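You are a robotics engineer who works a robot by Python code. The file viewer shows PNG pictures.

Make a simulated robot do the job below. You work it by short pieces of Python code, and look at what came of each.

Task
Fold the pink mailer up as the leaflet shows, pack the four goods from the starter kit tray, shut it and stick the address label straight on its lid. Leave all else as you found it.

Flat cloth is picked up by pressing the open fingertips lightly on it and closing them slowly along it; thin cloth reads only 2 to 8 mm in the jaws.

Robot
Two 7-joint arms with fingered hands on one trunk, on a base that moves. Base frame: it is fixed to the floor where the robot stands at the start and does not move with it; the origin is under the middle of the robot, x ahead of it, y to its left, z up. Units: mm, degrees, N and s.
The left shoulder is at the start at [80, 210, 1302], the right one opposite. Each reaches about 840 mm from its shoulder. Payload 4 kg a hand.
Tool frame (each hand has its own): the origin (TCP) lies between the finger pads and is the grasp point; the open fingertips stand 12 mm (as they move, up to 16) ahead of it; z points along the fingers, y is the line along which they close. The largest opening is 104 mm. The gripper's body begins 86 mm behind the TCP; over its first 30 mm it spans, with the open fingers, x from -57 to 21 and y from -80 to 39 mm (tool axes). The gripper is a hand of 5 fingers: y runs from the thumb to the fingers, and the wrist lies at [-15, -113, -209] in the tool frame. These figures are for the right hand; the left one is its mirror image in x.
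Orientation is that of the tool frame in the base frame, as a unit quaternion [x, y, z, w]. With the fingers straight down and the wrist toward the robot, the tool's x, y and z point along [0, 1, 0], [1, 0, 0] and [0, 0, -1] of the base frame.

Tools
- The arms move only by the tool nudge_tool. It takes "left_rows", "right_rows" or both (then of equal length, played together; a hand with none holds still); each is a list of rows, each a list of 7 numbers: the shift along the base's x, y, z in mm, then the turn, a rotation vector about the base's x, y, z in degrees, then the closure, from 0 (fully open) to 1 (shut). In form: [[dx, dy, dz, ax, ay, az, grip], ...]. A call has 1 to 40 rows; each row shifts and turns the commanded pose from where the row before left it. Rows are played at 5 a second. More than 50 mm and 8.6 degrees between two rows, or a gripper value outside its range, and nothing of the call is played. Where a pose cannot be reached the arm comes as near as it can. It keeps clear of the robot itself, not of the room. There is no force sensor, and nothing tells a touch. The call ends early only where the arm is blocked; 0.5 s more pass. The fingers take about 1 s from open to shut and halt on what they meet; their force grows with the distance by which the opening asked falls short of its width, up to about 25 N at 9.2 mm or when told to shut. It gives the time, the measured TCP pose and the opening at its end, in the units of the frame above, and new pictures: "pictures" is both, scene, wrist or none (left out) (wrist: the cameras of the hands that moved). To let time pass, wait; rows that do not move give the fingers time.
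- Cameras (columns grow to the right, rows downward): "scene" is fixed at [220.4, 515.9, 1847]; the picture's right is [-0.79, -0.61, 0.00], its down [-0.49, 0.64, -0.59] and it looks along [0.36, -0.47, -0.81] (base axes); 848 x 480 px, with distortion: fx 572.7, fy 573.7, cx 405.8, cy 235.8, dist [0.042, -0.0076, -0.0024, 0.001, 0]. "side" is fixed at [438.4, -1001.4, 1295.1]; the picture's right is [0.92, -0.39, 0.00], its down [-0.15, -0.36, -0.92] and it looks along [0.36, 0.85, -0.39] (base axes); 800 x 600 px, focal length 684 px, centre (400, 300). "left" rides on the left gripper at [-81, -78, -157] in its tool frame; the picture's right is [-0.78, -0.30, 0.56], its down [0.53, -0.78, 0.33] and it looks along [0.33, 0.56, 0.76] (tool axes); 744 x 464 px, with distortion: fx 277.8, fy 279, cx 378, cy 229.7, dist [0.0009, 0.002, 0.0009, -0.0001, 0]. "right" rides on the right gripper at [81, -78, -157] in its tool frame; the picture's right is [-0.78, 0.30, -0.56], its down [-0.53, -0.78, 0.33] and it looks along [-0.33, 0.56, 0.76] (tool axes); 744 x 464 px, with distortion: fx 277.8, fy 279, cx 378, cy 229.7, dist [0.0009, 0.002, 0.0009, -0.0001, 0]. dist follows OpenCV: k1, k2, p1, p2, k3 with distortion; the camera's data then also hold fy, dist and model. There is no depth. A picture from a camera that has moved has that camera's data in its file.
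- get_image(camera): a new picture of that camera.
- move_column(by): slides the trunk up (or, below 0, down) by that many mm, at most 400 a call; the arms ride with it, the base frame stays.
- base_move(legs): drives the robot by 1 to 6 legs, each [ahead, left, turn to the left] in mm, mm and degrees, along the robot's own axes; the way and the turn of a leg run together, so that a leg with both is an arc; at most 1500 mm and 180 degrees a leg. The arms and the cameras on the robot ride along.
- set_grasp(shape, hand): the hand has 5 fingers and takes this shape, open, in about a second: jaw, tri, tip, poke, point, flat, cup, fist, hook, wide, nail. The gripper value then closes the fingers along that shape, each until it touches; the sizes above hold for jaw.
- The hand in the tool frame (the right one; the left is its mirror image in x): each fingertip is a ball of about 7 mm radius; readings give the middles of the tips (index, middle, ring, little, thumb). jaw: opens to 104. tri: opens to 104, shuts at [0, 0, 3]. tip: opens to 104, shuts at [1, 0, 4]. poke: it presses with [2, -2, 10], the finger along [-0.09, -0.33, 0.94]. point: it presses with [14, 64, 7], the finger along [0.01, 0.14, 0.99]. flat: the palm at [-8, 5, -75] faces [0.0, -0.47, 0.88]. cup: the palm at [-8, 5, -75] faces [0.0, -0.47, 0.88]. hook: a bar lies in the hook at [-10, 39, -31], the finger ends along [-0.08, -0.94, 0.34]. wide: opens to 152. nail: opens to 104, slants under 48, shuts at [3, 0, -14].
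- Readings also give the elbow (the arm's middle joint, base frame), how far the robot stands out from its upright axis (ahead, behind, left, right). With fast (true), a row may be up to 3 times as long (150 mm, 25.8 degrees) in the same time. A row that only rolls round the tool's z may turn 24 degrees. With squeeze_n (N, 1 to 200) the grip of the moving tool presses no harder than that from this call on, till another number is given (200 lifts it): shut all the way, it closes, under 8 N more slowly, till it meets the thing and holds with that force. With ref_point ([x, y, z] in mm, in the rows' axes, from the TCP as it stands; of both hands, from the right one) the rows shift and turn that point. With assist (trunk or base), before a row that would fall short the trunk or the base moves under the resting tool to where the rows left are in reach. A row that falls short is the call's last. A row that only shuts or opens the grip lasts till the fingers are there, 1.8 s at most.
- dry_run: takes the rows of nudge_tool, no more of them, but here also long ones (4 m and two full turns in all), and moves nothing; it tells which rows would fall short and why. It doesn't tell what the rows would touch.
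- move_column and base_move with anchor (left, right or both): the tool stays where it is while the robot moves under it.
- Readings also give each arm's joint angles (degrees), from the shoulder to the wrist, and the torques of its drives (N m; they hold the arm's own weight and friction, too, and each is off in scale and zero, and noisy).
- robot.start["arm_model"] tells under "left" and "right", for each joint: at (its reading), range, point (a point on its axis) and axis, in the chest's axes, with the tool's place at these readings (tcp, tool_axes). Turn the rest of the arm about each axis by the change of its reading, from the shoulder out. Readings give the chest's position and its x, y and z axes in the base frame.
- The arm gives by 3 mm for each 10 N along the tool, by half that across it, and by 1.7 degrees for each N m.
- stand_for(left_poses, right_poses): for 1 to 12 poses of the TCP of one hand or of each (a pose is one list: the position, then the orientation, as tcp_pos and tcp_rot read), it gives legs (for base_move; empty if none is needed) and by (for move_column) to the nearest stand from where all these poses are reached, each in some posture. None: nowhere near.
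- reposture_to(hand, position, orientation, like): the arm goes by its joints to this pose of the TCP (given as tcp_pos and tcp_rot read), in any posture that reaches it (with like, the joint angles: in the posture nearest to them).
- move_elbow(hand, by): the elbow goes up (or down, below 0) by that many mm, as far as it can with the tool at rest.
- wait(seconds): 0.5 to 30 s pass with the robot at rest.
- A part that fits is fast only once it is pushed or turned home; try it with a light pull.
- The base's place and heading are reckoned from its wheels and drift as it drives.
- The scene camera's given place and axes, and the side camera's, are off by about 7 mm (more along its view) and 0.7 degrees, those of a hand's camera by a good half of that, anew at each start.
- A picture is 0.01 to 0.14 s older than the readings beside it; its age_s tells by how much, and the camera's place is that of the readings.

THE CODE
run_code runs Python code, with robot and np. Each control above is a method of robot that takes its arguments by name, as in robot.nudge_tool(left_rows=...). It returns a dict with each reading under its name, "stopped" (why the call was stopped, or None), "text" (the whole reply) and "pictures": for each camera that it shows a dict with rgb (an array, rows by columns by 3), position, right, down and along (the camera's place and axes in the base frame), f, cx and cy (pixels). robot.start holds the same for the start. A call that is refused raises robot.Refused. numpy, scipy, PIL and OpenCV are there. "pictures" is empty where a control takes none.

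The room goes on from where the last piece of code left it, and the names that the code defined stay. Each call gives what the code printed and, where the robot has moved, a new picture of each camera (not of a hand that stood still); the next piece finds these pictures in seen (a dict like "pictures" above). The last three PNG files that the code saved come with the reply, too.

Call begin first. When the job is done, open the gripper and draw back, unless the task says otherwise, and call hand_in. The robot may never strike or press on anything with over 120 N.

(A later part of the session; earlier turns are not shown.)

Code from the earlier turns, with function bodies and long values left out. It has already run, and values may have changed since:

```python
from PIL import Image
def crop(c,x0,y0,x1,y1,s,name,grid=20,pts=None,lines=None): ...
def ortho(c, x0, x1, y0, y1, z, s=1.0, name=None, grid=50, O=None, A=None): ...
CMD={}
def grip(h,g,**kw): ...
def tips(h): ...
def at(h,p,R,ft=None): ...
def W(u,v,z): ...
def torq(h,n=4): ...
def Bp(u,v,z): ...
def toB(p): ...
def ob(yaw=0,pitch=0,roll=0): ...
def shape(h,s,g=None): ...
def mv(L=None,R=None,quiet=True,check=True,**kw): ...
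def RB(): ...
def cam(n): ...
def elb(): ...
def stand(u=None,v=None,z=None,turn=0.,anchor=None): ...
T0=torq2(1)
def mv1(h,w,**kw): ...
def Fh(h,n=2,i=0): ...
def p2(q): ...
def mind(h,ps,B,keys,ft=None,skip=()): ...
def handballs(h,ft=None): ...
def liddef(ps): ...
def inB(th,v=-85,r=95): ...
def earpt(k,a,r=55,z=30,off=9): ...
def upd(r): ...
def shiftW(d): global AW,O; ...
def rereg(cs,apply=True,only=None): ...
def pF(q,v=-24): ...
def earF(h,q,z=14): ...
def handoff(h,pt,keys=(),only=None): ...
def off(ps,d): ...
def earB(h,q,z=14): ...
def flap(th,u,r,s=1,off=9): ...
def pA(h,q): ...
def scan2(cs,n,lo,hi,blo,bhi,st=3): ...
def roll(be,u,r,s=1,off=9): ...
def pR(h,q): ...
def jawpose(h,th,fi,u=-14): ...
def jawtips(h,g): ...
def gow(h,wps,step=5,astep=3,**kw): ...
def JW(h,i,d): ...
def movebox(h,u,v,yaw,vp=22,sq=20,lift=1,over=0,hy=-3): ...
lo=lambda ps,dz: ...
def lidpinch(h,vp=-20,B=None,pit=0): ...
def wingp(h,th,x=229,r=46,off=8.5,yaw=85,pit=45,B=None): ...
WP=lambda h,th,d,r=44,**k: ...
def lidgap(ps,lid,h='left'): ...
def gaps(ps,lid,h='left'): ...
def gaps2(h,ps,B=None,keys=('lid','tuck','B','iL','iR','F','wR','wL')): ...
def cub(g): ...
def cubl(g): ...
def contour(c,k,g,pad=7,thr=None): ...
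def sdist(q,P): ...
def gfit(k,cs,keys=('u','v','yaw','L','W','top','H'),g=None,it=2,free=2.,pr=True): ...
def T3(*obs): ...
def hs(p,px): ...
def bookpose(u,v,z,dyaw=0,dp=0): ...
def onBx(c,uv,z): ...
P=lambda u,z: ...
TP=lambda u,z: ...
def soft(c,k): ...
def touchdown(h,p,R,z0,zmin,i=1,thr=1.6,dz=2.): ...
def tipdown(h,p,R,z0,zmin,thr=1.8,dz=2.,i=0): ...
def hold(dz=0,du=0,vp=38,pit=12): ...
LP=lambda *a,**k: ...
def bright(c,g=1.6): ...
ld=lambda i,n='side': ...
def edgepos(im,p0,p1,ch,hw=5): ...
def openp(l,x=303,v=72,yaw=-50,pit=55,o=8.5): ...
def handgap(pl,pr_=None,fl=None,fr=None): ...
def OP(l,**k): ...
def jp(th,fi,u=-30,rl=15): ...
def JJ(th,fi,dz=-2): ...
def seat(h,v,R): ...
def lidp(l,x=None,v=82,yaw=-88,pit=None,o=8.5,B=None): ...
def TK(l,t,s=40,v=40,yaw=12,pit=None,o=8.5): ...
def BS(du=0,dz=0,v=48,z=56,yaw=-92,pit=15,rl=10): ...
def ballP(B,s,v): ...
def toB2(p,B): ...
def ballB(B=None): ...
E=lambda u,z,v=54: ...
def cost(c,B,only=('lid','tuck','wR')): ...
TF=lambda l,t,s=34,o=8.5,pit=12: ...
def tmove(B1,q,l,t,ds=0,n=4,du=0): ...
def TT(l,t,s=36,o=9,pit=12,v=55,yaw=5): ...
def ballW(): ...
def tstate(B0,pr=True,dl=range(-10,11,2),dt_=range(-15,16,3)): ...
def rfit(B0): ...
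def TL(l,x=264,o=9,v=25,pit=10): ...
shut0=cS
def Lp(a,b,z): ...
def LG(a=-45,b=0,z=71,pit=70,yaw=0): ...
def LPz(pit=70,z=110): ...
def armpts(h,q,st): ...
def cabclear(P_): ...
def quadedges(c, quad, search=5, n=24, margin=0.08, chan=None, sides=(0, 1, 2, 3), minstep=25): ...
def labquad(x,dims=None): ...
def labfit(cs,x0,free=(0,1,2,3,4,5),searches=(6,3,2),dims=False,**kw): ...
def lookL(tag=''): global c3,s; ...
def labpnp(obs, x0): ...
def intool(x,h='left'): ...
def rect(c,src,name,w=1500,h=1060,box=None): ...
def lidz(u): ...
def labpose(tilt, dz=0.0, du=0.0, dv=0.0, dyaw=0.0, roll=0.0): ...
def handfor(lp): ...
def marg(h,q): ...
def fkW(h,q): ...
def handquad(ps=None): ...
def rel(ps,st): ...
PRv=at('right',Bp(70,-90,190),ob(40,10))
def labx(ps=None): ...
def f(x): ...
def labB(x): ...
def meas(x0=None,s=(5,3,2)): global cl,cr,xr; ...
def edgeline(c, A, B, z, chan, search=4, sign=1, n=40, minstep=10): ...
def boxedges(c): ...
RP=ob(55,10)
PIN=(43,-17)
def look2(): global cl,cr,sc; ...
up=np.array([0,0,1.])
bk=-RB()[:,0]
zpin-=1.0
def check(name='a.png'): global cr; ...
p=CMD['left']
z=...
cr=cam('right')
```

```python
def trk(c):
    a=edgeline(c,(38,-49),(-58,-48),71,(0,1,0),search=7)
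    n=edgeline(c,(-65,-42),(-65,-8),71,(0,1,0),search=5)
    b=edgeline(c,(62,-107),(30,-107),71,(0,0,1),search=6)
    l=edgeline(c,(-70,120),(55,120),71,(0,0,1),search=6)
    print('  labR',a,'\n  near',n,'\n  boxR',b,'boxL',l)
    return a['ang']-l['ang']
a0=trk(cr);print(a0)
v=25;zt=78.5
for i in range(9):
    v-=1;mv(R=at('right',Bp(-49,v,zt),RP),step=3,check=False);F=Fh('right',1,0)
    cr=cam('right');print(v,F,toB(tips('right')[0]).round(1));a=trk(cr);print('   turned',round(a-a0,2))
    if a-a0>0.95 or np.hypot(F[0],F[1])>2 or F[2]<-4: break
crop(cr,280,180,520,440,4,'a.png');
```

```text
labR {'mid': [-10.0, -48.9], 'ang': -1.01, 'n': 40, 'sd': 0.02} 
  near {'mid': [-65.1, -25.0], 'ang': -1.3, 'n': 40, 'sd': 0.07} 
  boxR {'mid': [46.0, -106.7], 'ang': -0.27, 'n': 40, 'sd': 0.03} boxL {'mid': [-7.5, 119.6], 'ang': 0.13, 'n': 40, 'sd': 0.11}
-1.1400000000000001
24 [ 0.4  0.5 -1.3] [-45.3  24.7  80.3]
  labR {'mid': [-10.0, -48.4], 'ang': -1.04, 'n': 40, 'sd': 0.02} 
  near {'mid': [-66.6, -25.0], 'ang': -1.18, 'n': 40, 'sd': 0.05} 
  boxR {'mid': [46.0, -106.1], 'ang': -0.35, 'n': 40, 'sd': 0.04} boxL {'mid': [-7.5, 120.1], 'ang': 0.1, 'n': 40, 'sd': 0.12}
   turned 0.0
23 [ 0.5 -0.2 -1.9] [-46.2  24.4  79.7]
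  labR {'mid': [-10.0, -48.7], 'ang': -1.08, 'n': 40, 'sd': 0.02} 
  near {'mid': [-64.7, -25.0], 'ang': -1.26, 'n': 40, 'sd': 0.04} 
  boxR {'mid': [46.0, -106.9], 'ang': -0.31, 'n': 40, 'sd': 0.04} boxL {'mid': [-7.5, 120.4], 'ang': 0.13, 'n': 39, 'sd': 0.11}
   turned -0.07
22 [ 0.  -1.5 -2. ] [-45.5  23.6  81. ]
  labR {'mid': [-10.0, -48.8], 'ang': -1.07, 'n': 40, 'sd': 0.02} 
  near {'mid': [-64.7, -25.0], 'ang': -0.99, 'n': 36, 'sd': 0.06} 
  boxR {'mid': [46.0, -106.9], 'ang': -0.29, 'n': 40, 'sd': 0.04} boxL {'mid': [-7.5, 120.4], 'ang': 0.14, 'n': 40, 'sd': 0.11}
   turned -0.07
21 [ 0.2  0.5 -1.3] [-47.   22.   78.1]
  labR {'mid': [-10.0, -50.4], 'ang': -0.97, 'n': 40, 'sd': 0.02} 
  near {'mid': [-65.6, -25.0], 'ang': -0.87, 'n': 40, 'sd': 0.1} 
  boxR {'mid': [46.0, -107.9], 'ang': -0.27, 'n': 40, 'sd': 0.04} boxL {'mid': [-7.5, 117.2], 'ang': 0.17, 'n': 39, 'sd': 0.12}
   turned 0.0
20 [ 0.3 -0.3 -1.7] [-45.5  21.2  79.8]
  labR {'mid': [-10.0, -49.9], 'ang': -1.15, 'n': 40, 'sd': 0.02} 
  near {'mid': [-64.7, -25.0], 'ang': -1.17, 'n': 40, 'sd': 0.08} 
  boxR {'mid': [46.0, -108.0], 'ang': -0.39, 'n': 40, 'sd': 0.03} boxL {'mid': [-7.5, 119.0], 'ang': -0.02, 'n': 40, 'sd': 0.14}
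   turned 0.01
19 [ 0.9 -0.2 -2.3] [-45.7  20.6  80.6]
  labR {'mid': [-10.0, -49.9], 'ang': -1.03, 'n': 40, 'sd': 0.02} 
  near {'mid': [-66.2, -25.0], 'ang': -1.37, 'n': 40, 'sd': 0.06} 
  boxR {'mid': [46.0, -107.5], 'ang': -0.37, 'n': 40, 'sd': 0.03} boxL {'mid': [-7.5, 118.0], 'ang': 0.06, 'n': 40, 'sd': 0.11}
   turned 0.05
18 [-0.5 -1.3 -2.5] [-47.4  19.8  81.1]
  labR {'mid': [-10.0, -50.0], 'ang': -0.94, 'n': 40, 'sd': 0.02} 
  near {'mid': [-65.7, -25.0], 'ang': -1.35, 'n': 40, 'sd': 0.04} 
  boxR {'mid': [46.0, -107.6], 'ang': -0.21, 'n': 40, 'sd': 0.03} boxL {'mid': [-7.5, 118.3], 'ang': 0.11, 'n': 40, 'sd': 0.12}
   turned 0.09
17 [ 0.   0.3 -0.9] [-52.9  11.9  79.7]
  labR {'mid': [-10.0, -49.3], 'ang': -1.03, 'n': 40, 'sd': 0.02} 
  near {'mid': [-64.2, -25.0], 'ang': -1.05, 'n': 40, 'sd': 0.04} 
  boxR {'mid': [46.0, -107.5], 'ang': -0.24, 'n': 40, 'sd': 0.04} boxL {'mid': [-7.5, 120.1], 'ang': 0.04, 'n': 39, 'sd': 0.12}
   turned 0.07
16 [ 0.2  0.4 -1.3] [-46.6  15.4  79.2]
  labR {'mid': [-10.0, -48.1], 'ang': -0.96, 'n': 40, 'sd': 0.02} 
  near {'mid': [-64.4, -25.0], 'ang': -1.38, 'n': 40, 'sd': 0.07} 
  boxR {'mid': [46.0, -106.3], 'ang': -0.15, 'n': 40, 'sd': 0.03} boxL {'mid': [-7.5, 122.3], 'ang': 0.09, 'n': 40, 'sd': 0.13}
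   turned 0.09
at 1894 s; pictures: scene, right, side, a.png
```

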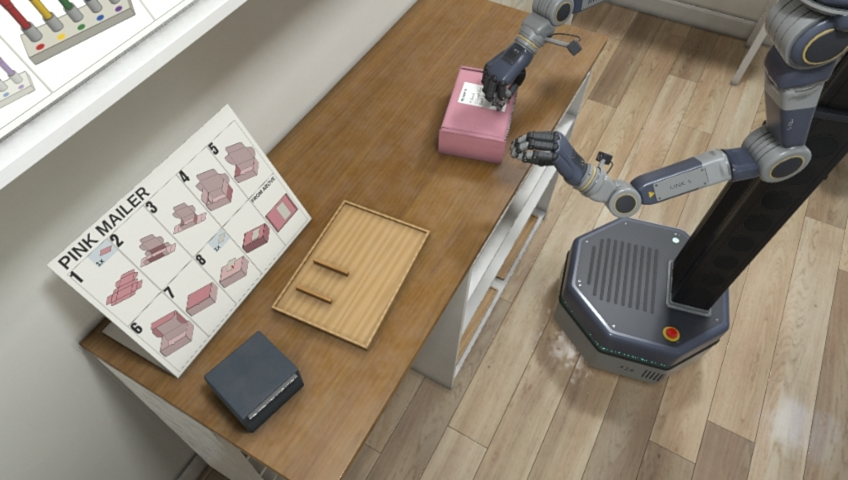

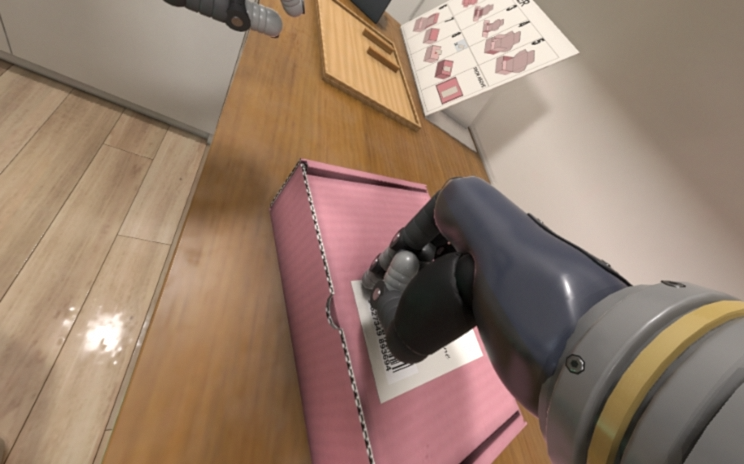

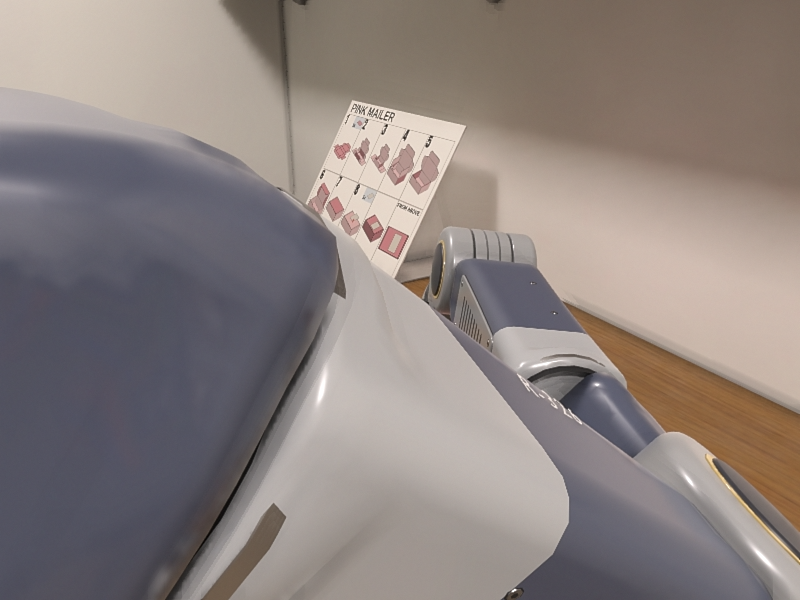

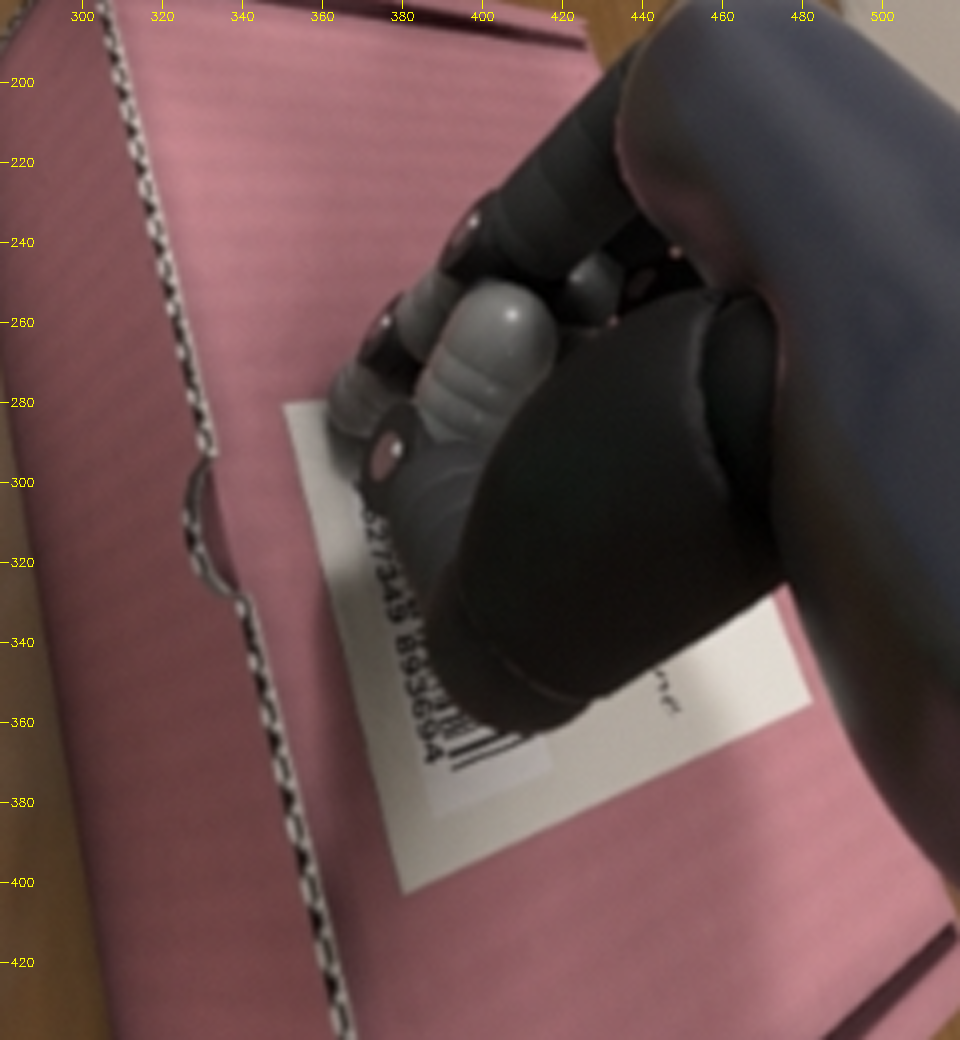

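```python
mv(R=at('right',Bp(-49,16,92),RP),step=4)
def press(u,v,Fmax):
    zc=80.3+(u+49)*.035
    mv(R=[at('right',Bp(u,v,93),RP),at('right',Bp(u,v,zc+3),RP)],step=10)
    T0['right']=torq('right',2);z=zc+3;log=[]
    while z>zc-6:
        z-=1.5 if z>zc else 1.;mv(R=at('right',Bp(u,v,z),RP),step=3,check=False);F=Fh('right',1,0);log.append((round(z,1),round(float(-F[2]),1)))
        if F[2]<-Fmax: break
    upd(robot.wait(seconds=1.));print((u,v),log,'held',Fh('right',1,0))
    c=cam('right');mv(R=at('right',Bp(u,v,93),RP),step=4,check=False);return c['rgb'][170:440,220:520]
ims=[press(-5,-18,7)]
Image.fromarray(ims[0]).resize((900,810),Image.LANCZOS).save('a.png')
```

```text
(-5, -18) [(83.3, -0.0), (81.8, -0.0), (80.8, 0.0), (79.8, 1.3), (78.8, 2.2), (77.8, 3.4), (76.8, 4.8), (75.8, 6.4)] held [-1.  -1.7 -4.6]
at 1910 s; pictures: scene, right, side, a.png
```

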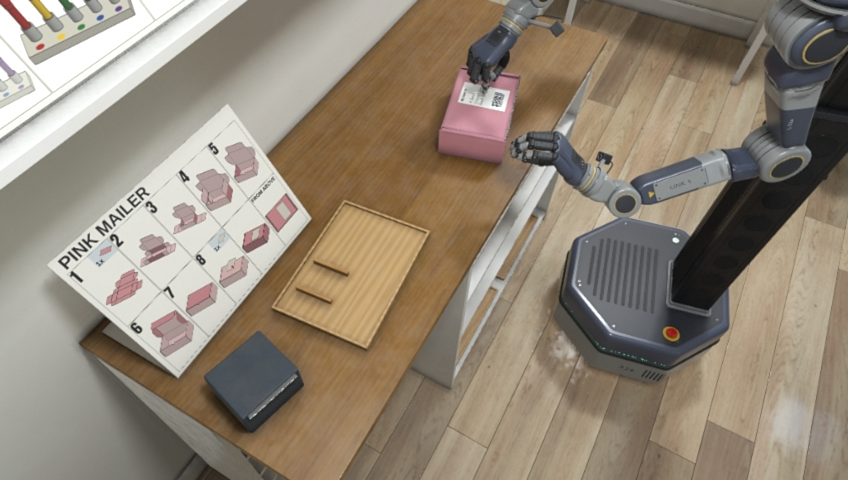

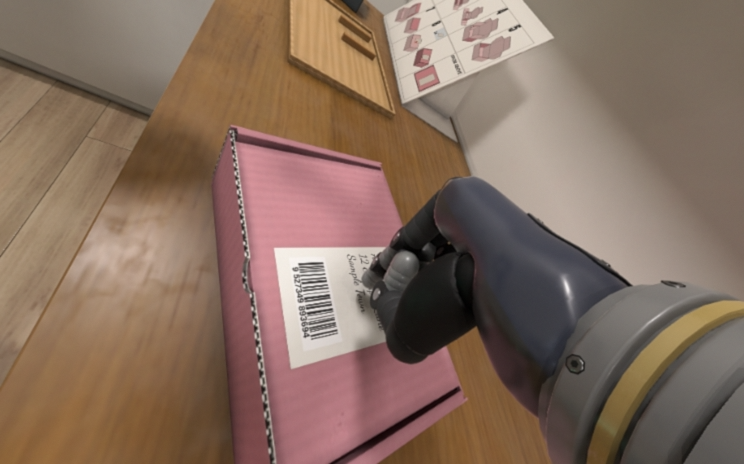

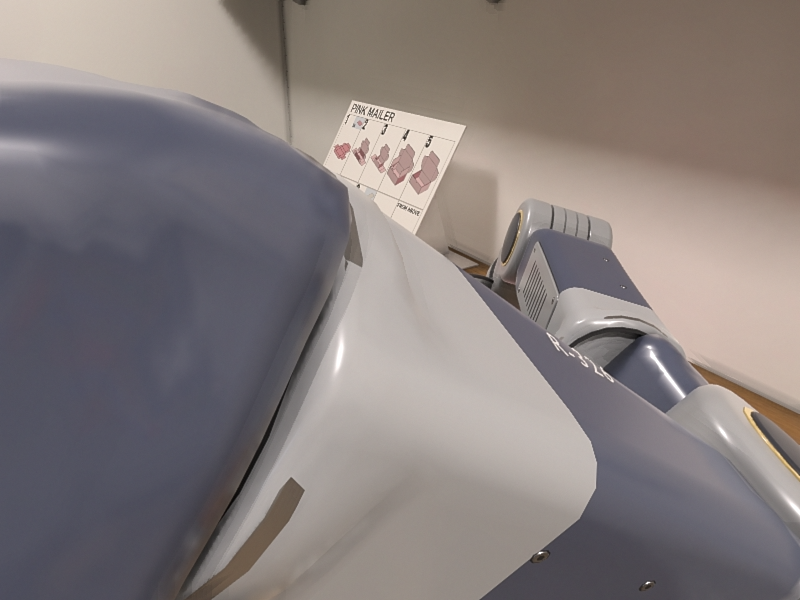

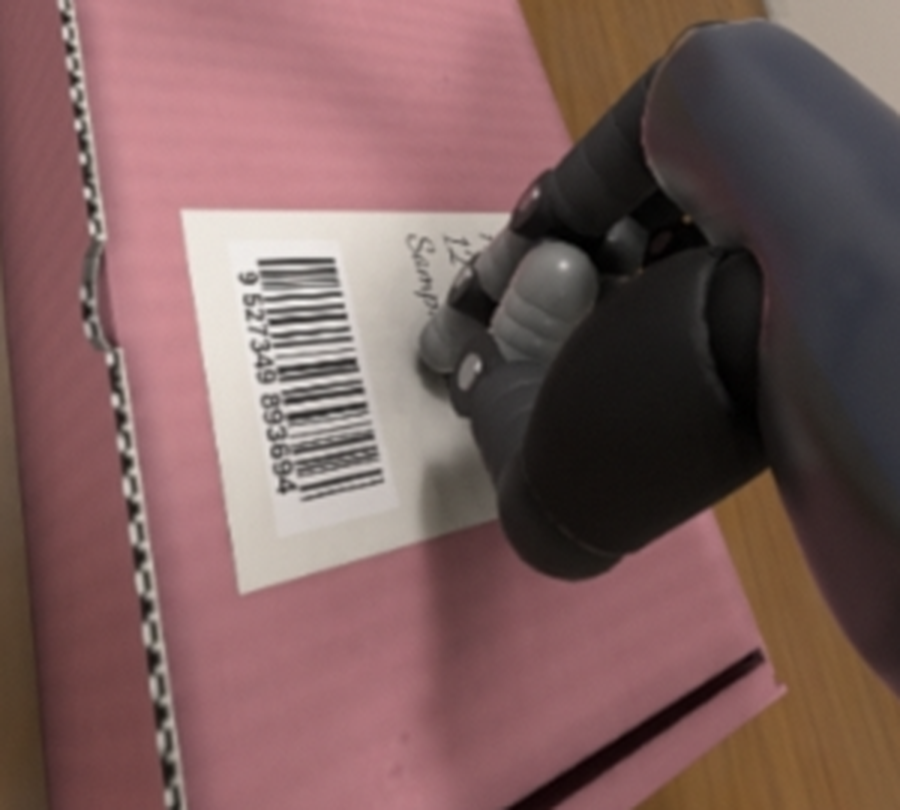

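```python
def press(u,v,Fmax,dmax=8):
    zc=80.3+(u+49)*.035
    mv(R=[at('right',Bp(u,v,93),RP),at('right',Bp(u,v,zc+3),RP)],step=10)
    T0['right']=torq('right',2);z=zc+3;log=[]
    while z>zc-dmax:
        z-=1.5;mv(R=at('right',Bp(u,v,z),RP),step=3,check=False);F=Fh('right',1,0);log.append(round(float(-F[2]),1))
        if F[2]<-Fmax: break
    upd(robot.wait(seconds=1.));print((u,v),'depth %.1f'%(zc-z),log,'held',Fh('right',1,0))
    c=cam('right');mv(R=at('right',Bp(u,v,93),RP),step=4,check=False);return c['rgb'][170:440,220:520]
ims=[press(u,v,F) for u,v,F in ((35,5,6),(35,-43,6),(-45,-43,6),(-45,6,6))]
ims.append(press(-5,-18,9,11))
ims.append(ims[-1]*0)
Image.fromarray(np.vstack([np.hstack(ims[:3]),np.hstack(ims[3:])])).resize((1620,972),Image.LANCZOS).save('b.png')
mv(R=[at('right',Bp(-5,-18,130),RP),PRv],step=15,astep=3)
check()
```

```text
(35, 5) depth 6.0 [0.1, 0.0, 1.0, 2.7, 3.7, 6.1] held [ 0.6  2.  -6. ]
(35, -43) depth 6.0 [0.1, 0.1, -0.1, 3.1, 4.8, 6.8] held [ 1.   0.6 -7.1]
(-45, -43) depth 6.0 [0.1, 0.3, 0.6, 3.1, 4.7, 7.9] held [-0.2 -0.6 -6.6]
(-45, 6) depth 4.5 [-0.1, -0.3, 1.5, 4.6, 7.0] held [ 0.5  0.8 -6.9]
(-5, -18) depth 6.0 [0.0, 0.6, 2.1, 4.1, 6.4, 10.2] held [ 2.2  1.8 -9.7]
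back  {'mid': [72.9, 0.0], 'ang': 0.14, 'n': 40, 'sd': 0.07}
right {'mid': [15.0, -112.5], 'ang': 0.09, 'n': 40, 'sd': 0.03}
left  {'mid': [20.0, 117.3], 'ang': 0.22, 'n': 40, 'sd': 0.1}
far   {'mid': [53.7, -17.0], 'ang': -1.24, 'n': 40, 'sd': 0.03}
near  {'mid': [-55.8, -17.0], 'ang': -1.29, 'n': 40, 'sd': 0.02}
lab L {'mid': [0.0, 19.3], 'ang': -1.36, 'n': 40, 'sd': 0.05}
lab R {'mid': [0.0, -53.9], 'ang': -1.31, 'n': 40, 'sd': 0.04}
at 1971 s; pictures: scene, right, side, b.png, a.png
```

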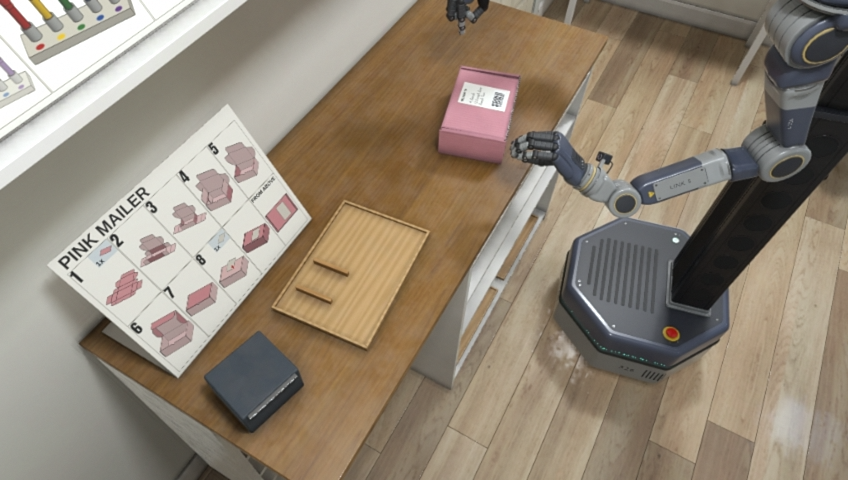

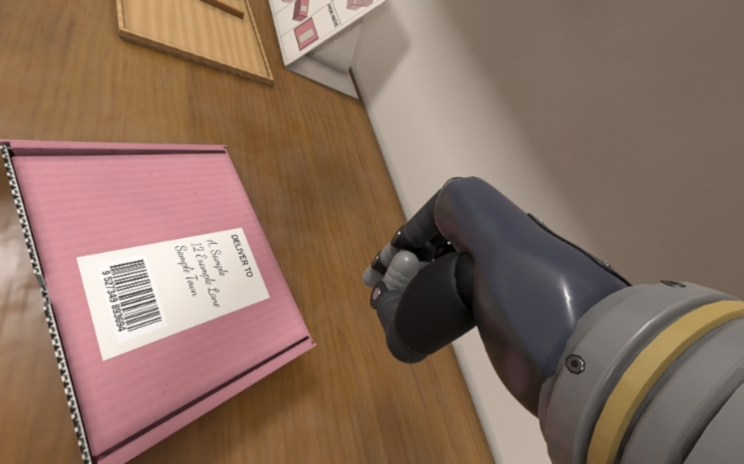

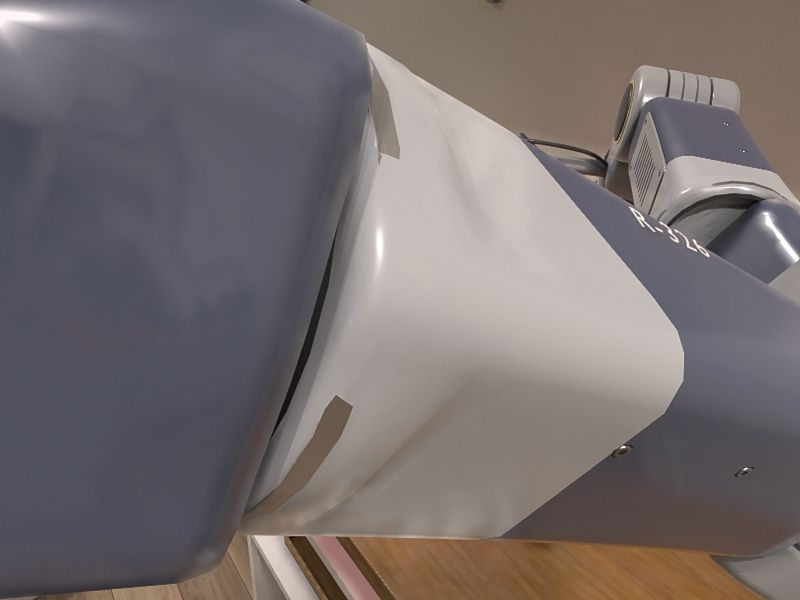

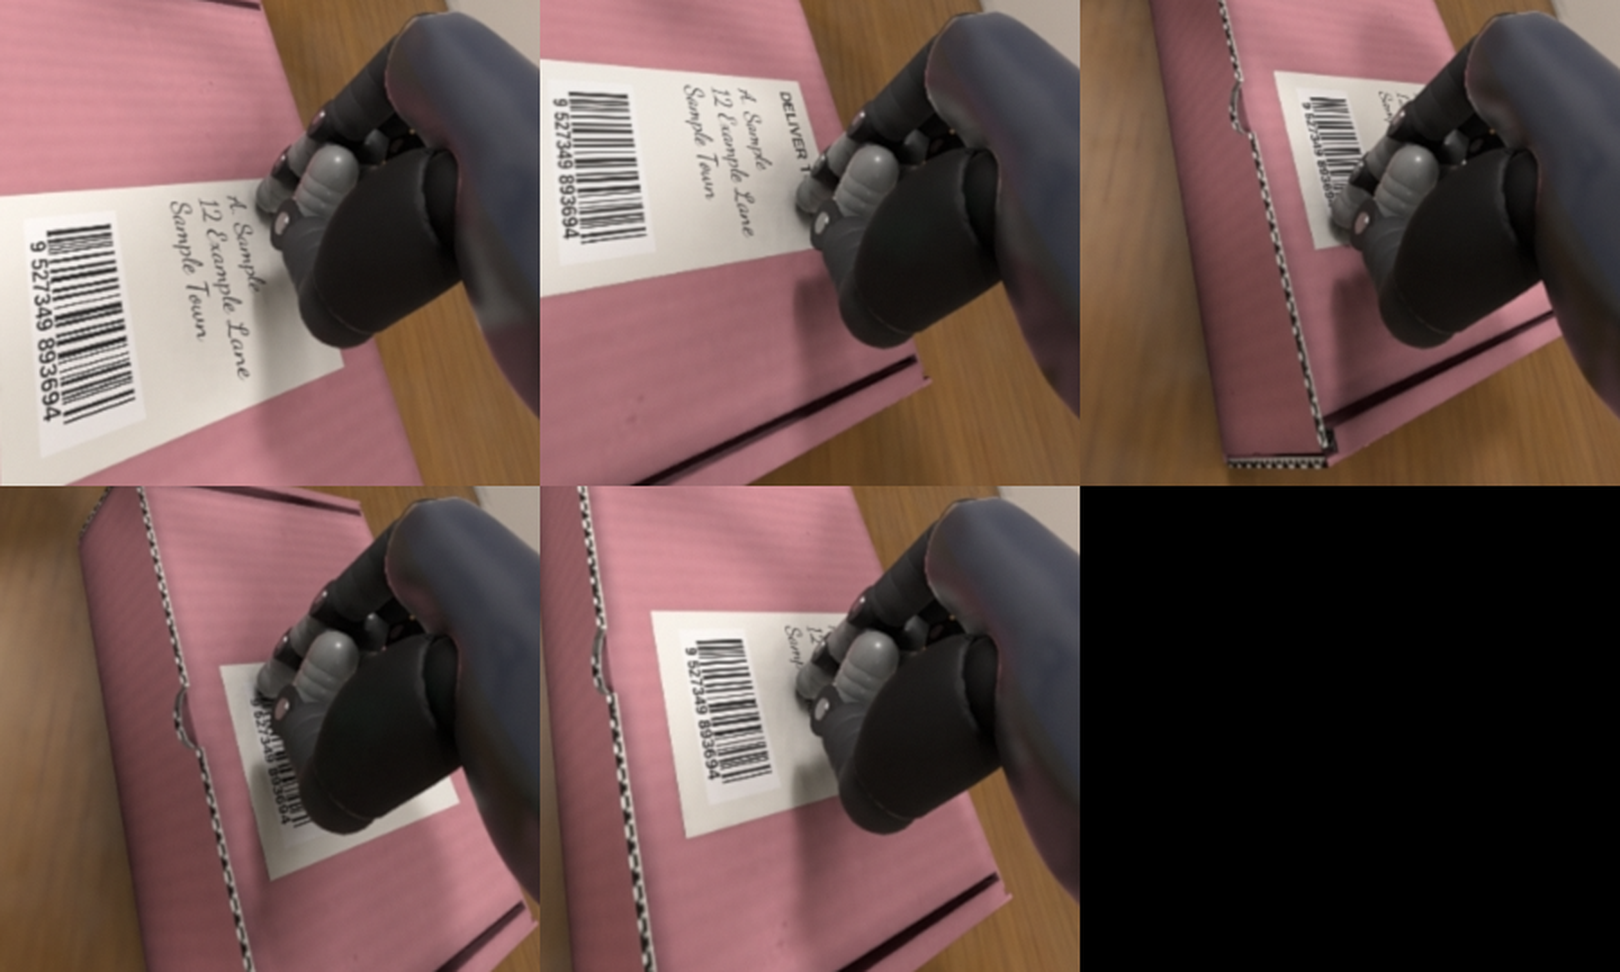

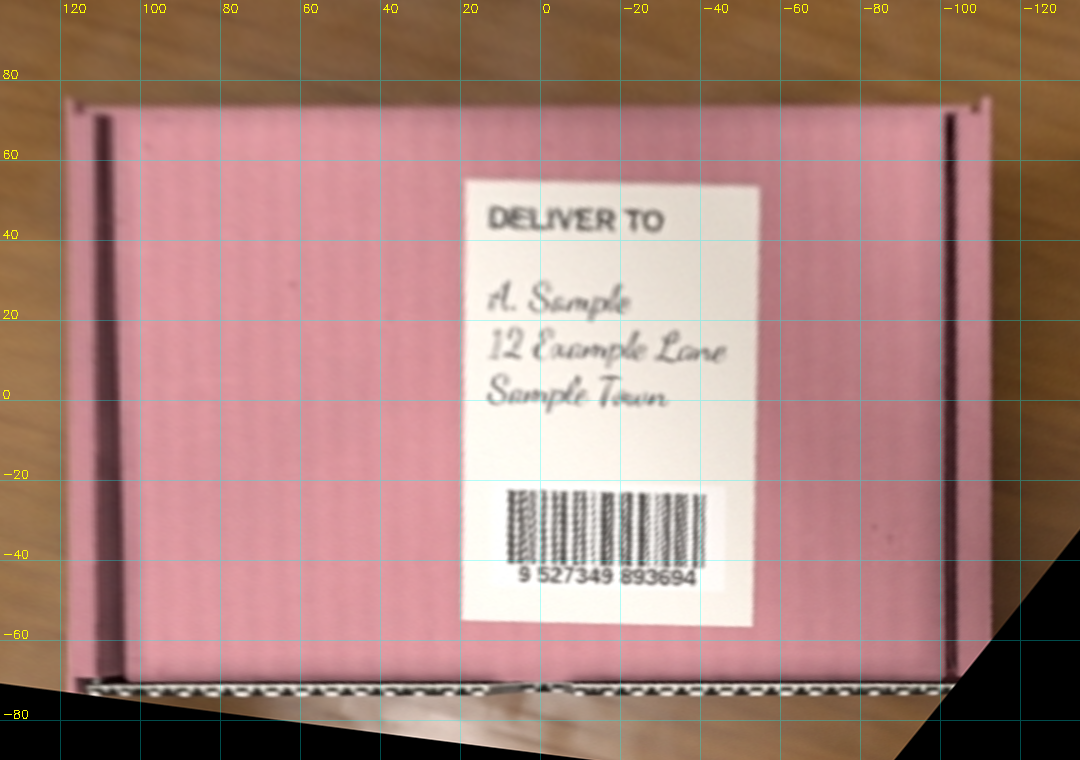

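```python
stand(z=560)
p=CMD['left']
mv(L=(p[0]+bk*30+up*40,p[1]),R=(W(-110,-260,340),ob(20,15)),step=20,astep=4);elb()
shape('right','jaw');grip('left',0.,squeeze_n=200)
stand(-700,-200)
stand(-700,60)
upd(robot.wait(seconds=3))
s=cam('side');sc=cam('scene')
print(type(shut0))
a=shut0['rgb'] if isinstance(shut0,dict) else shut0
Image.fromarray(np.hstack([a[310:545,305:615],s['rgb'][310:545,305:615]])).resize((1860,705),Image.LANCZOS).save('a.png')
st0=robot.start['pictures']
Image.fromarray(np.vstack([st0['scene']['rgb'],sc['rgb']])).resize((1272,1440),Image.LANCZOS).save('b.png')
Image.fromarray(np.hstack([st0['side']['rgb'],s['rgb']])).save('c.png')
```

```text
stand [-577.8 -252.6  560.8   11.4]
elbows W [-647.4  -99.2  288.7] [-321.6 -596.2  346.1] q [ 20. -21.   8.  95. -35.  49.  33.] [ 55.  44. -78. 126.  27. -77.  28.]
right jaw 97.9 [[5.6, 54.3, 4.4], [-11.8, 58.9, 4.4], [-26.4, 58.6, 0.7], [-42.8, 56.6, -17.7], [0.7, -58.6, 2.6]]
left width 101.8 [[-6.0, 59.0, 3.6], [11.5, 58.8, 4.2], [28.2, 59.5, 0.7], [42.6, 55.1, -17.7], [0.0, -58.1, 2.0]]
stand [-699.9 -198.5  561.2   11.7]
stand [-699.4   57.3  560.5   11.6]
<class 'dict'>
at 1988 s; pictures: scene, right, left, side, a.png, b.png, c.png
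```

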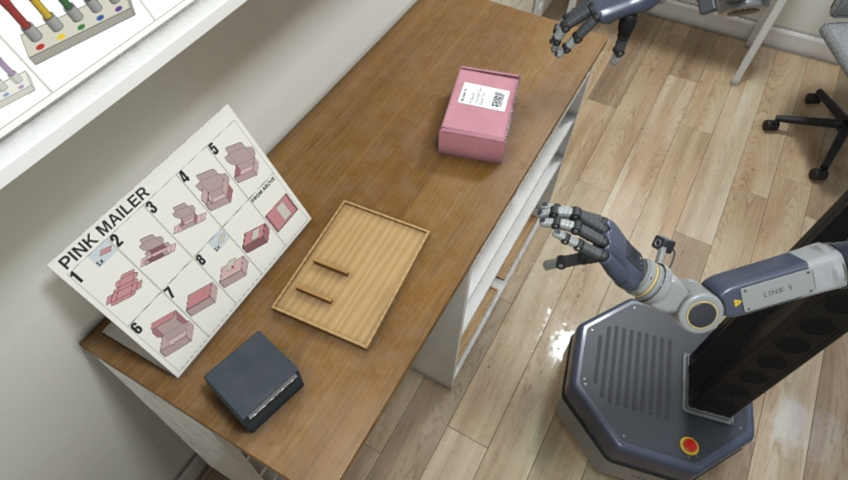

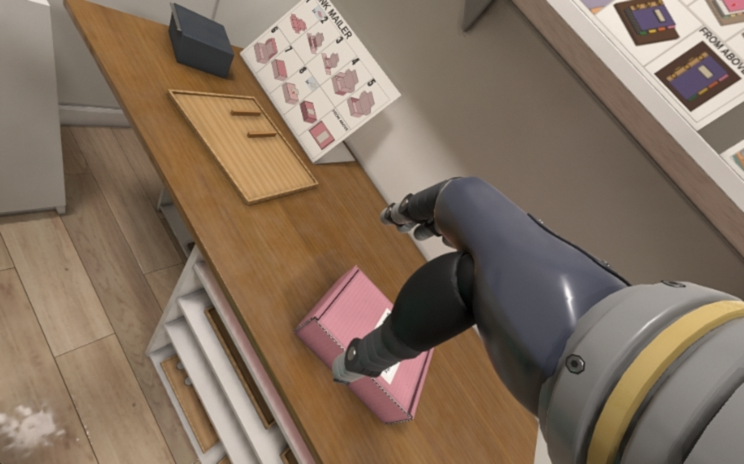

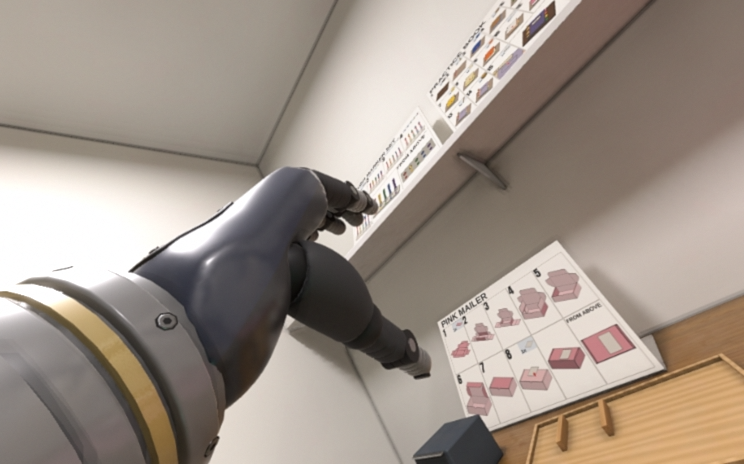

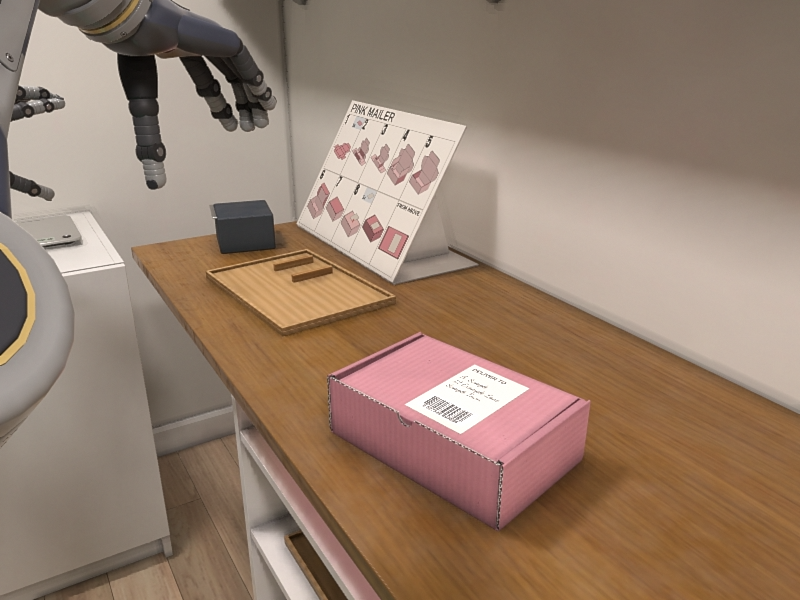

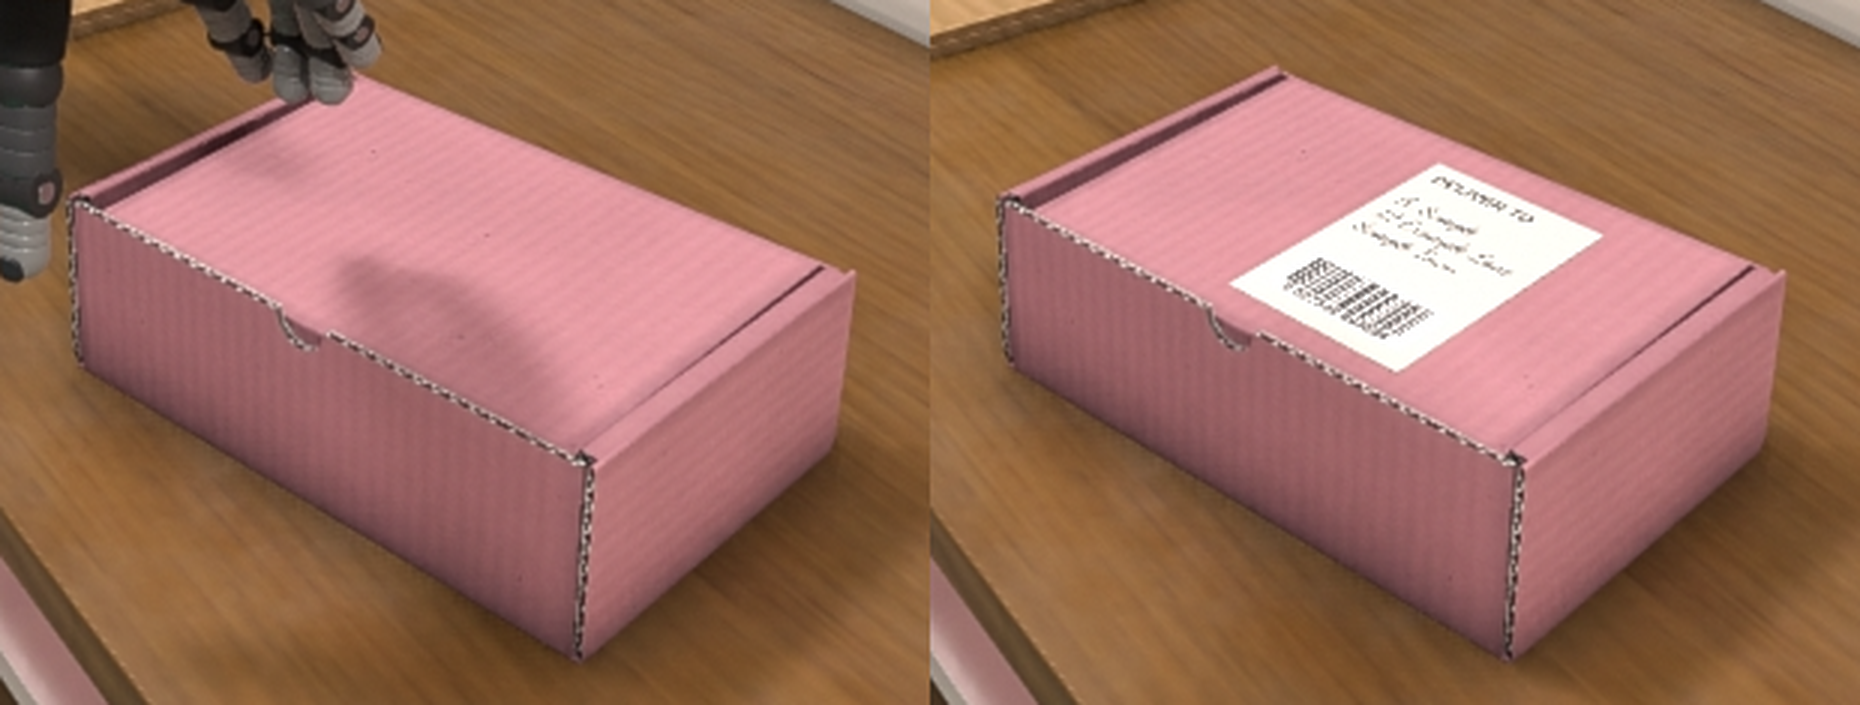

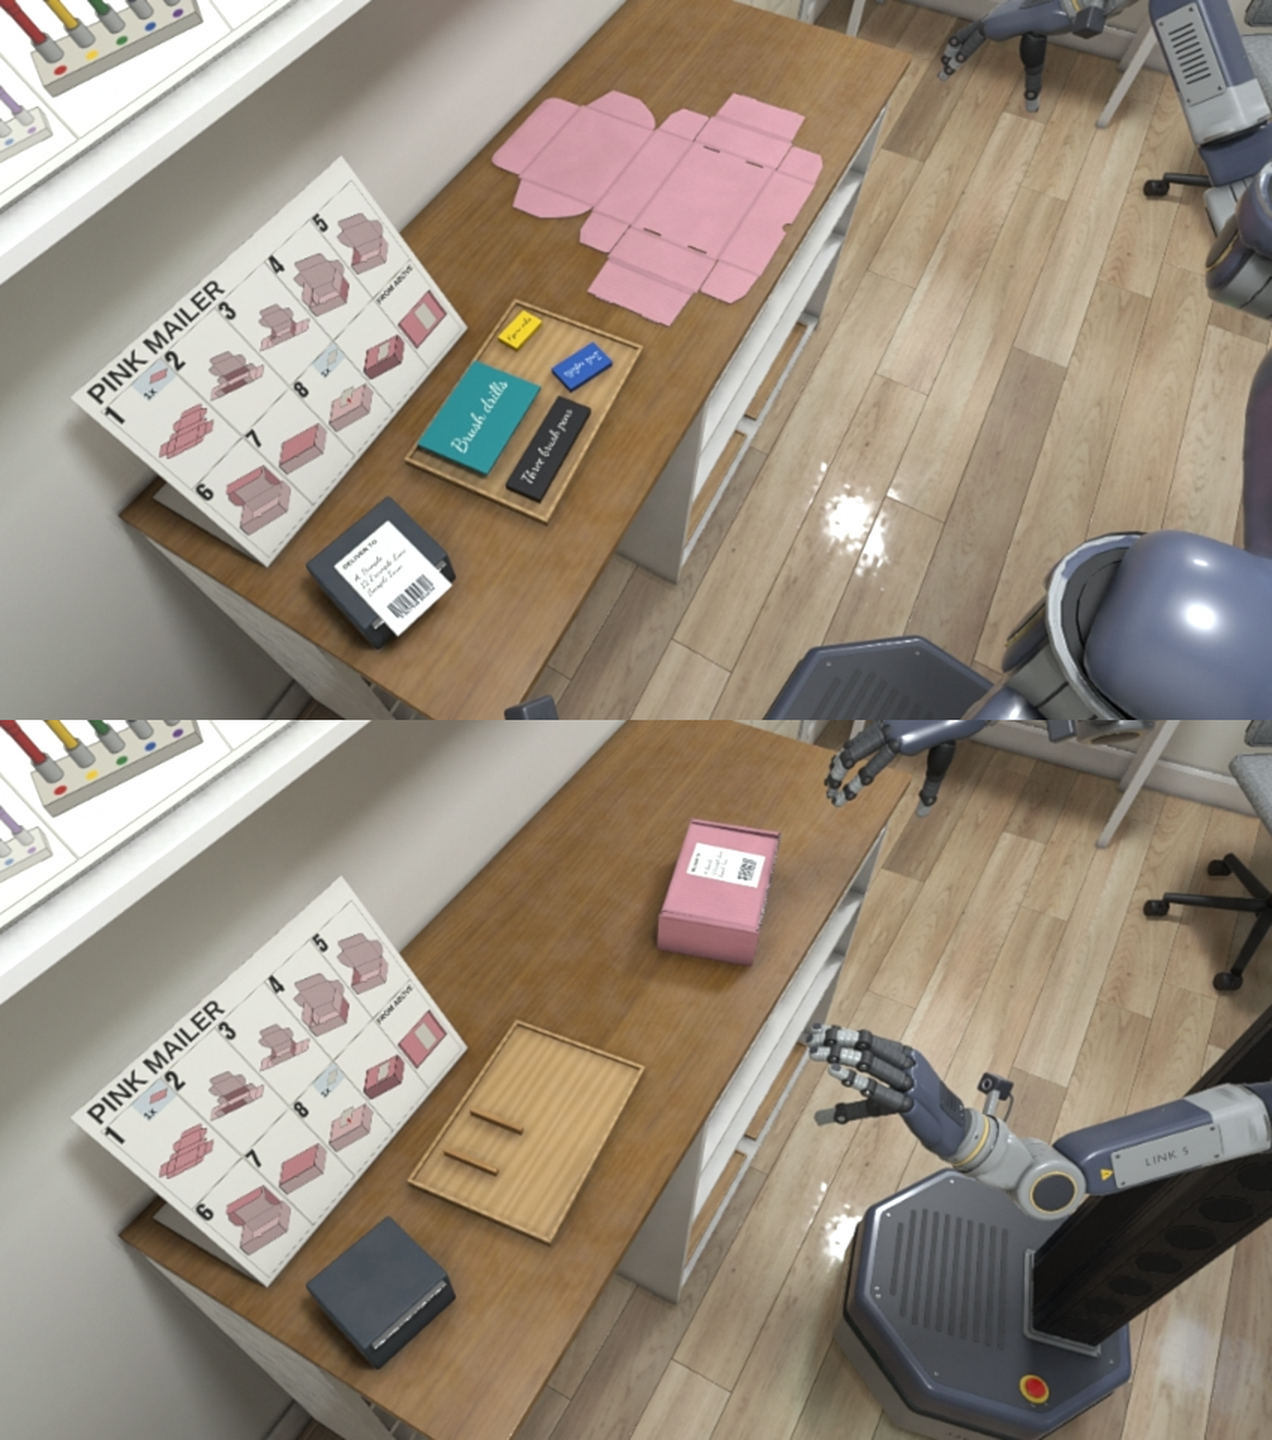

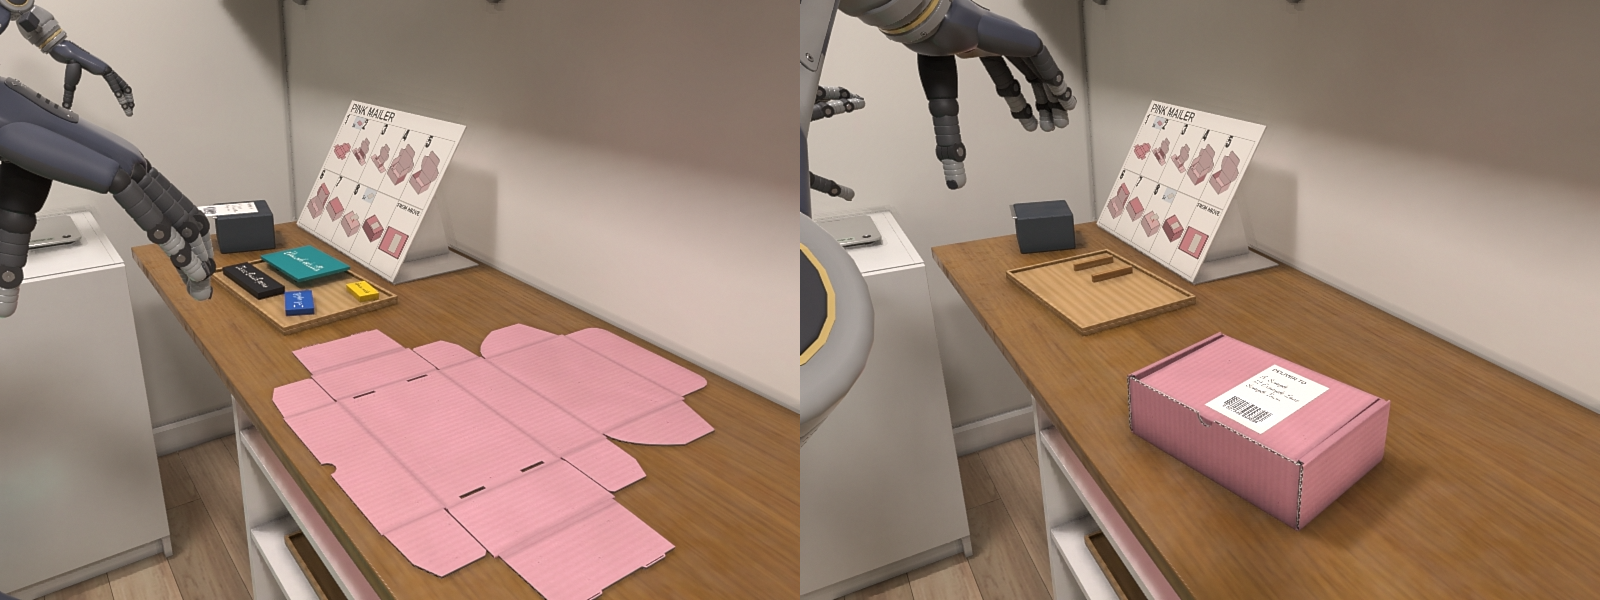

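Request:
hand_in()

```text
Handed in.
```

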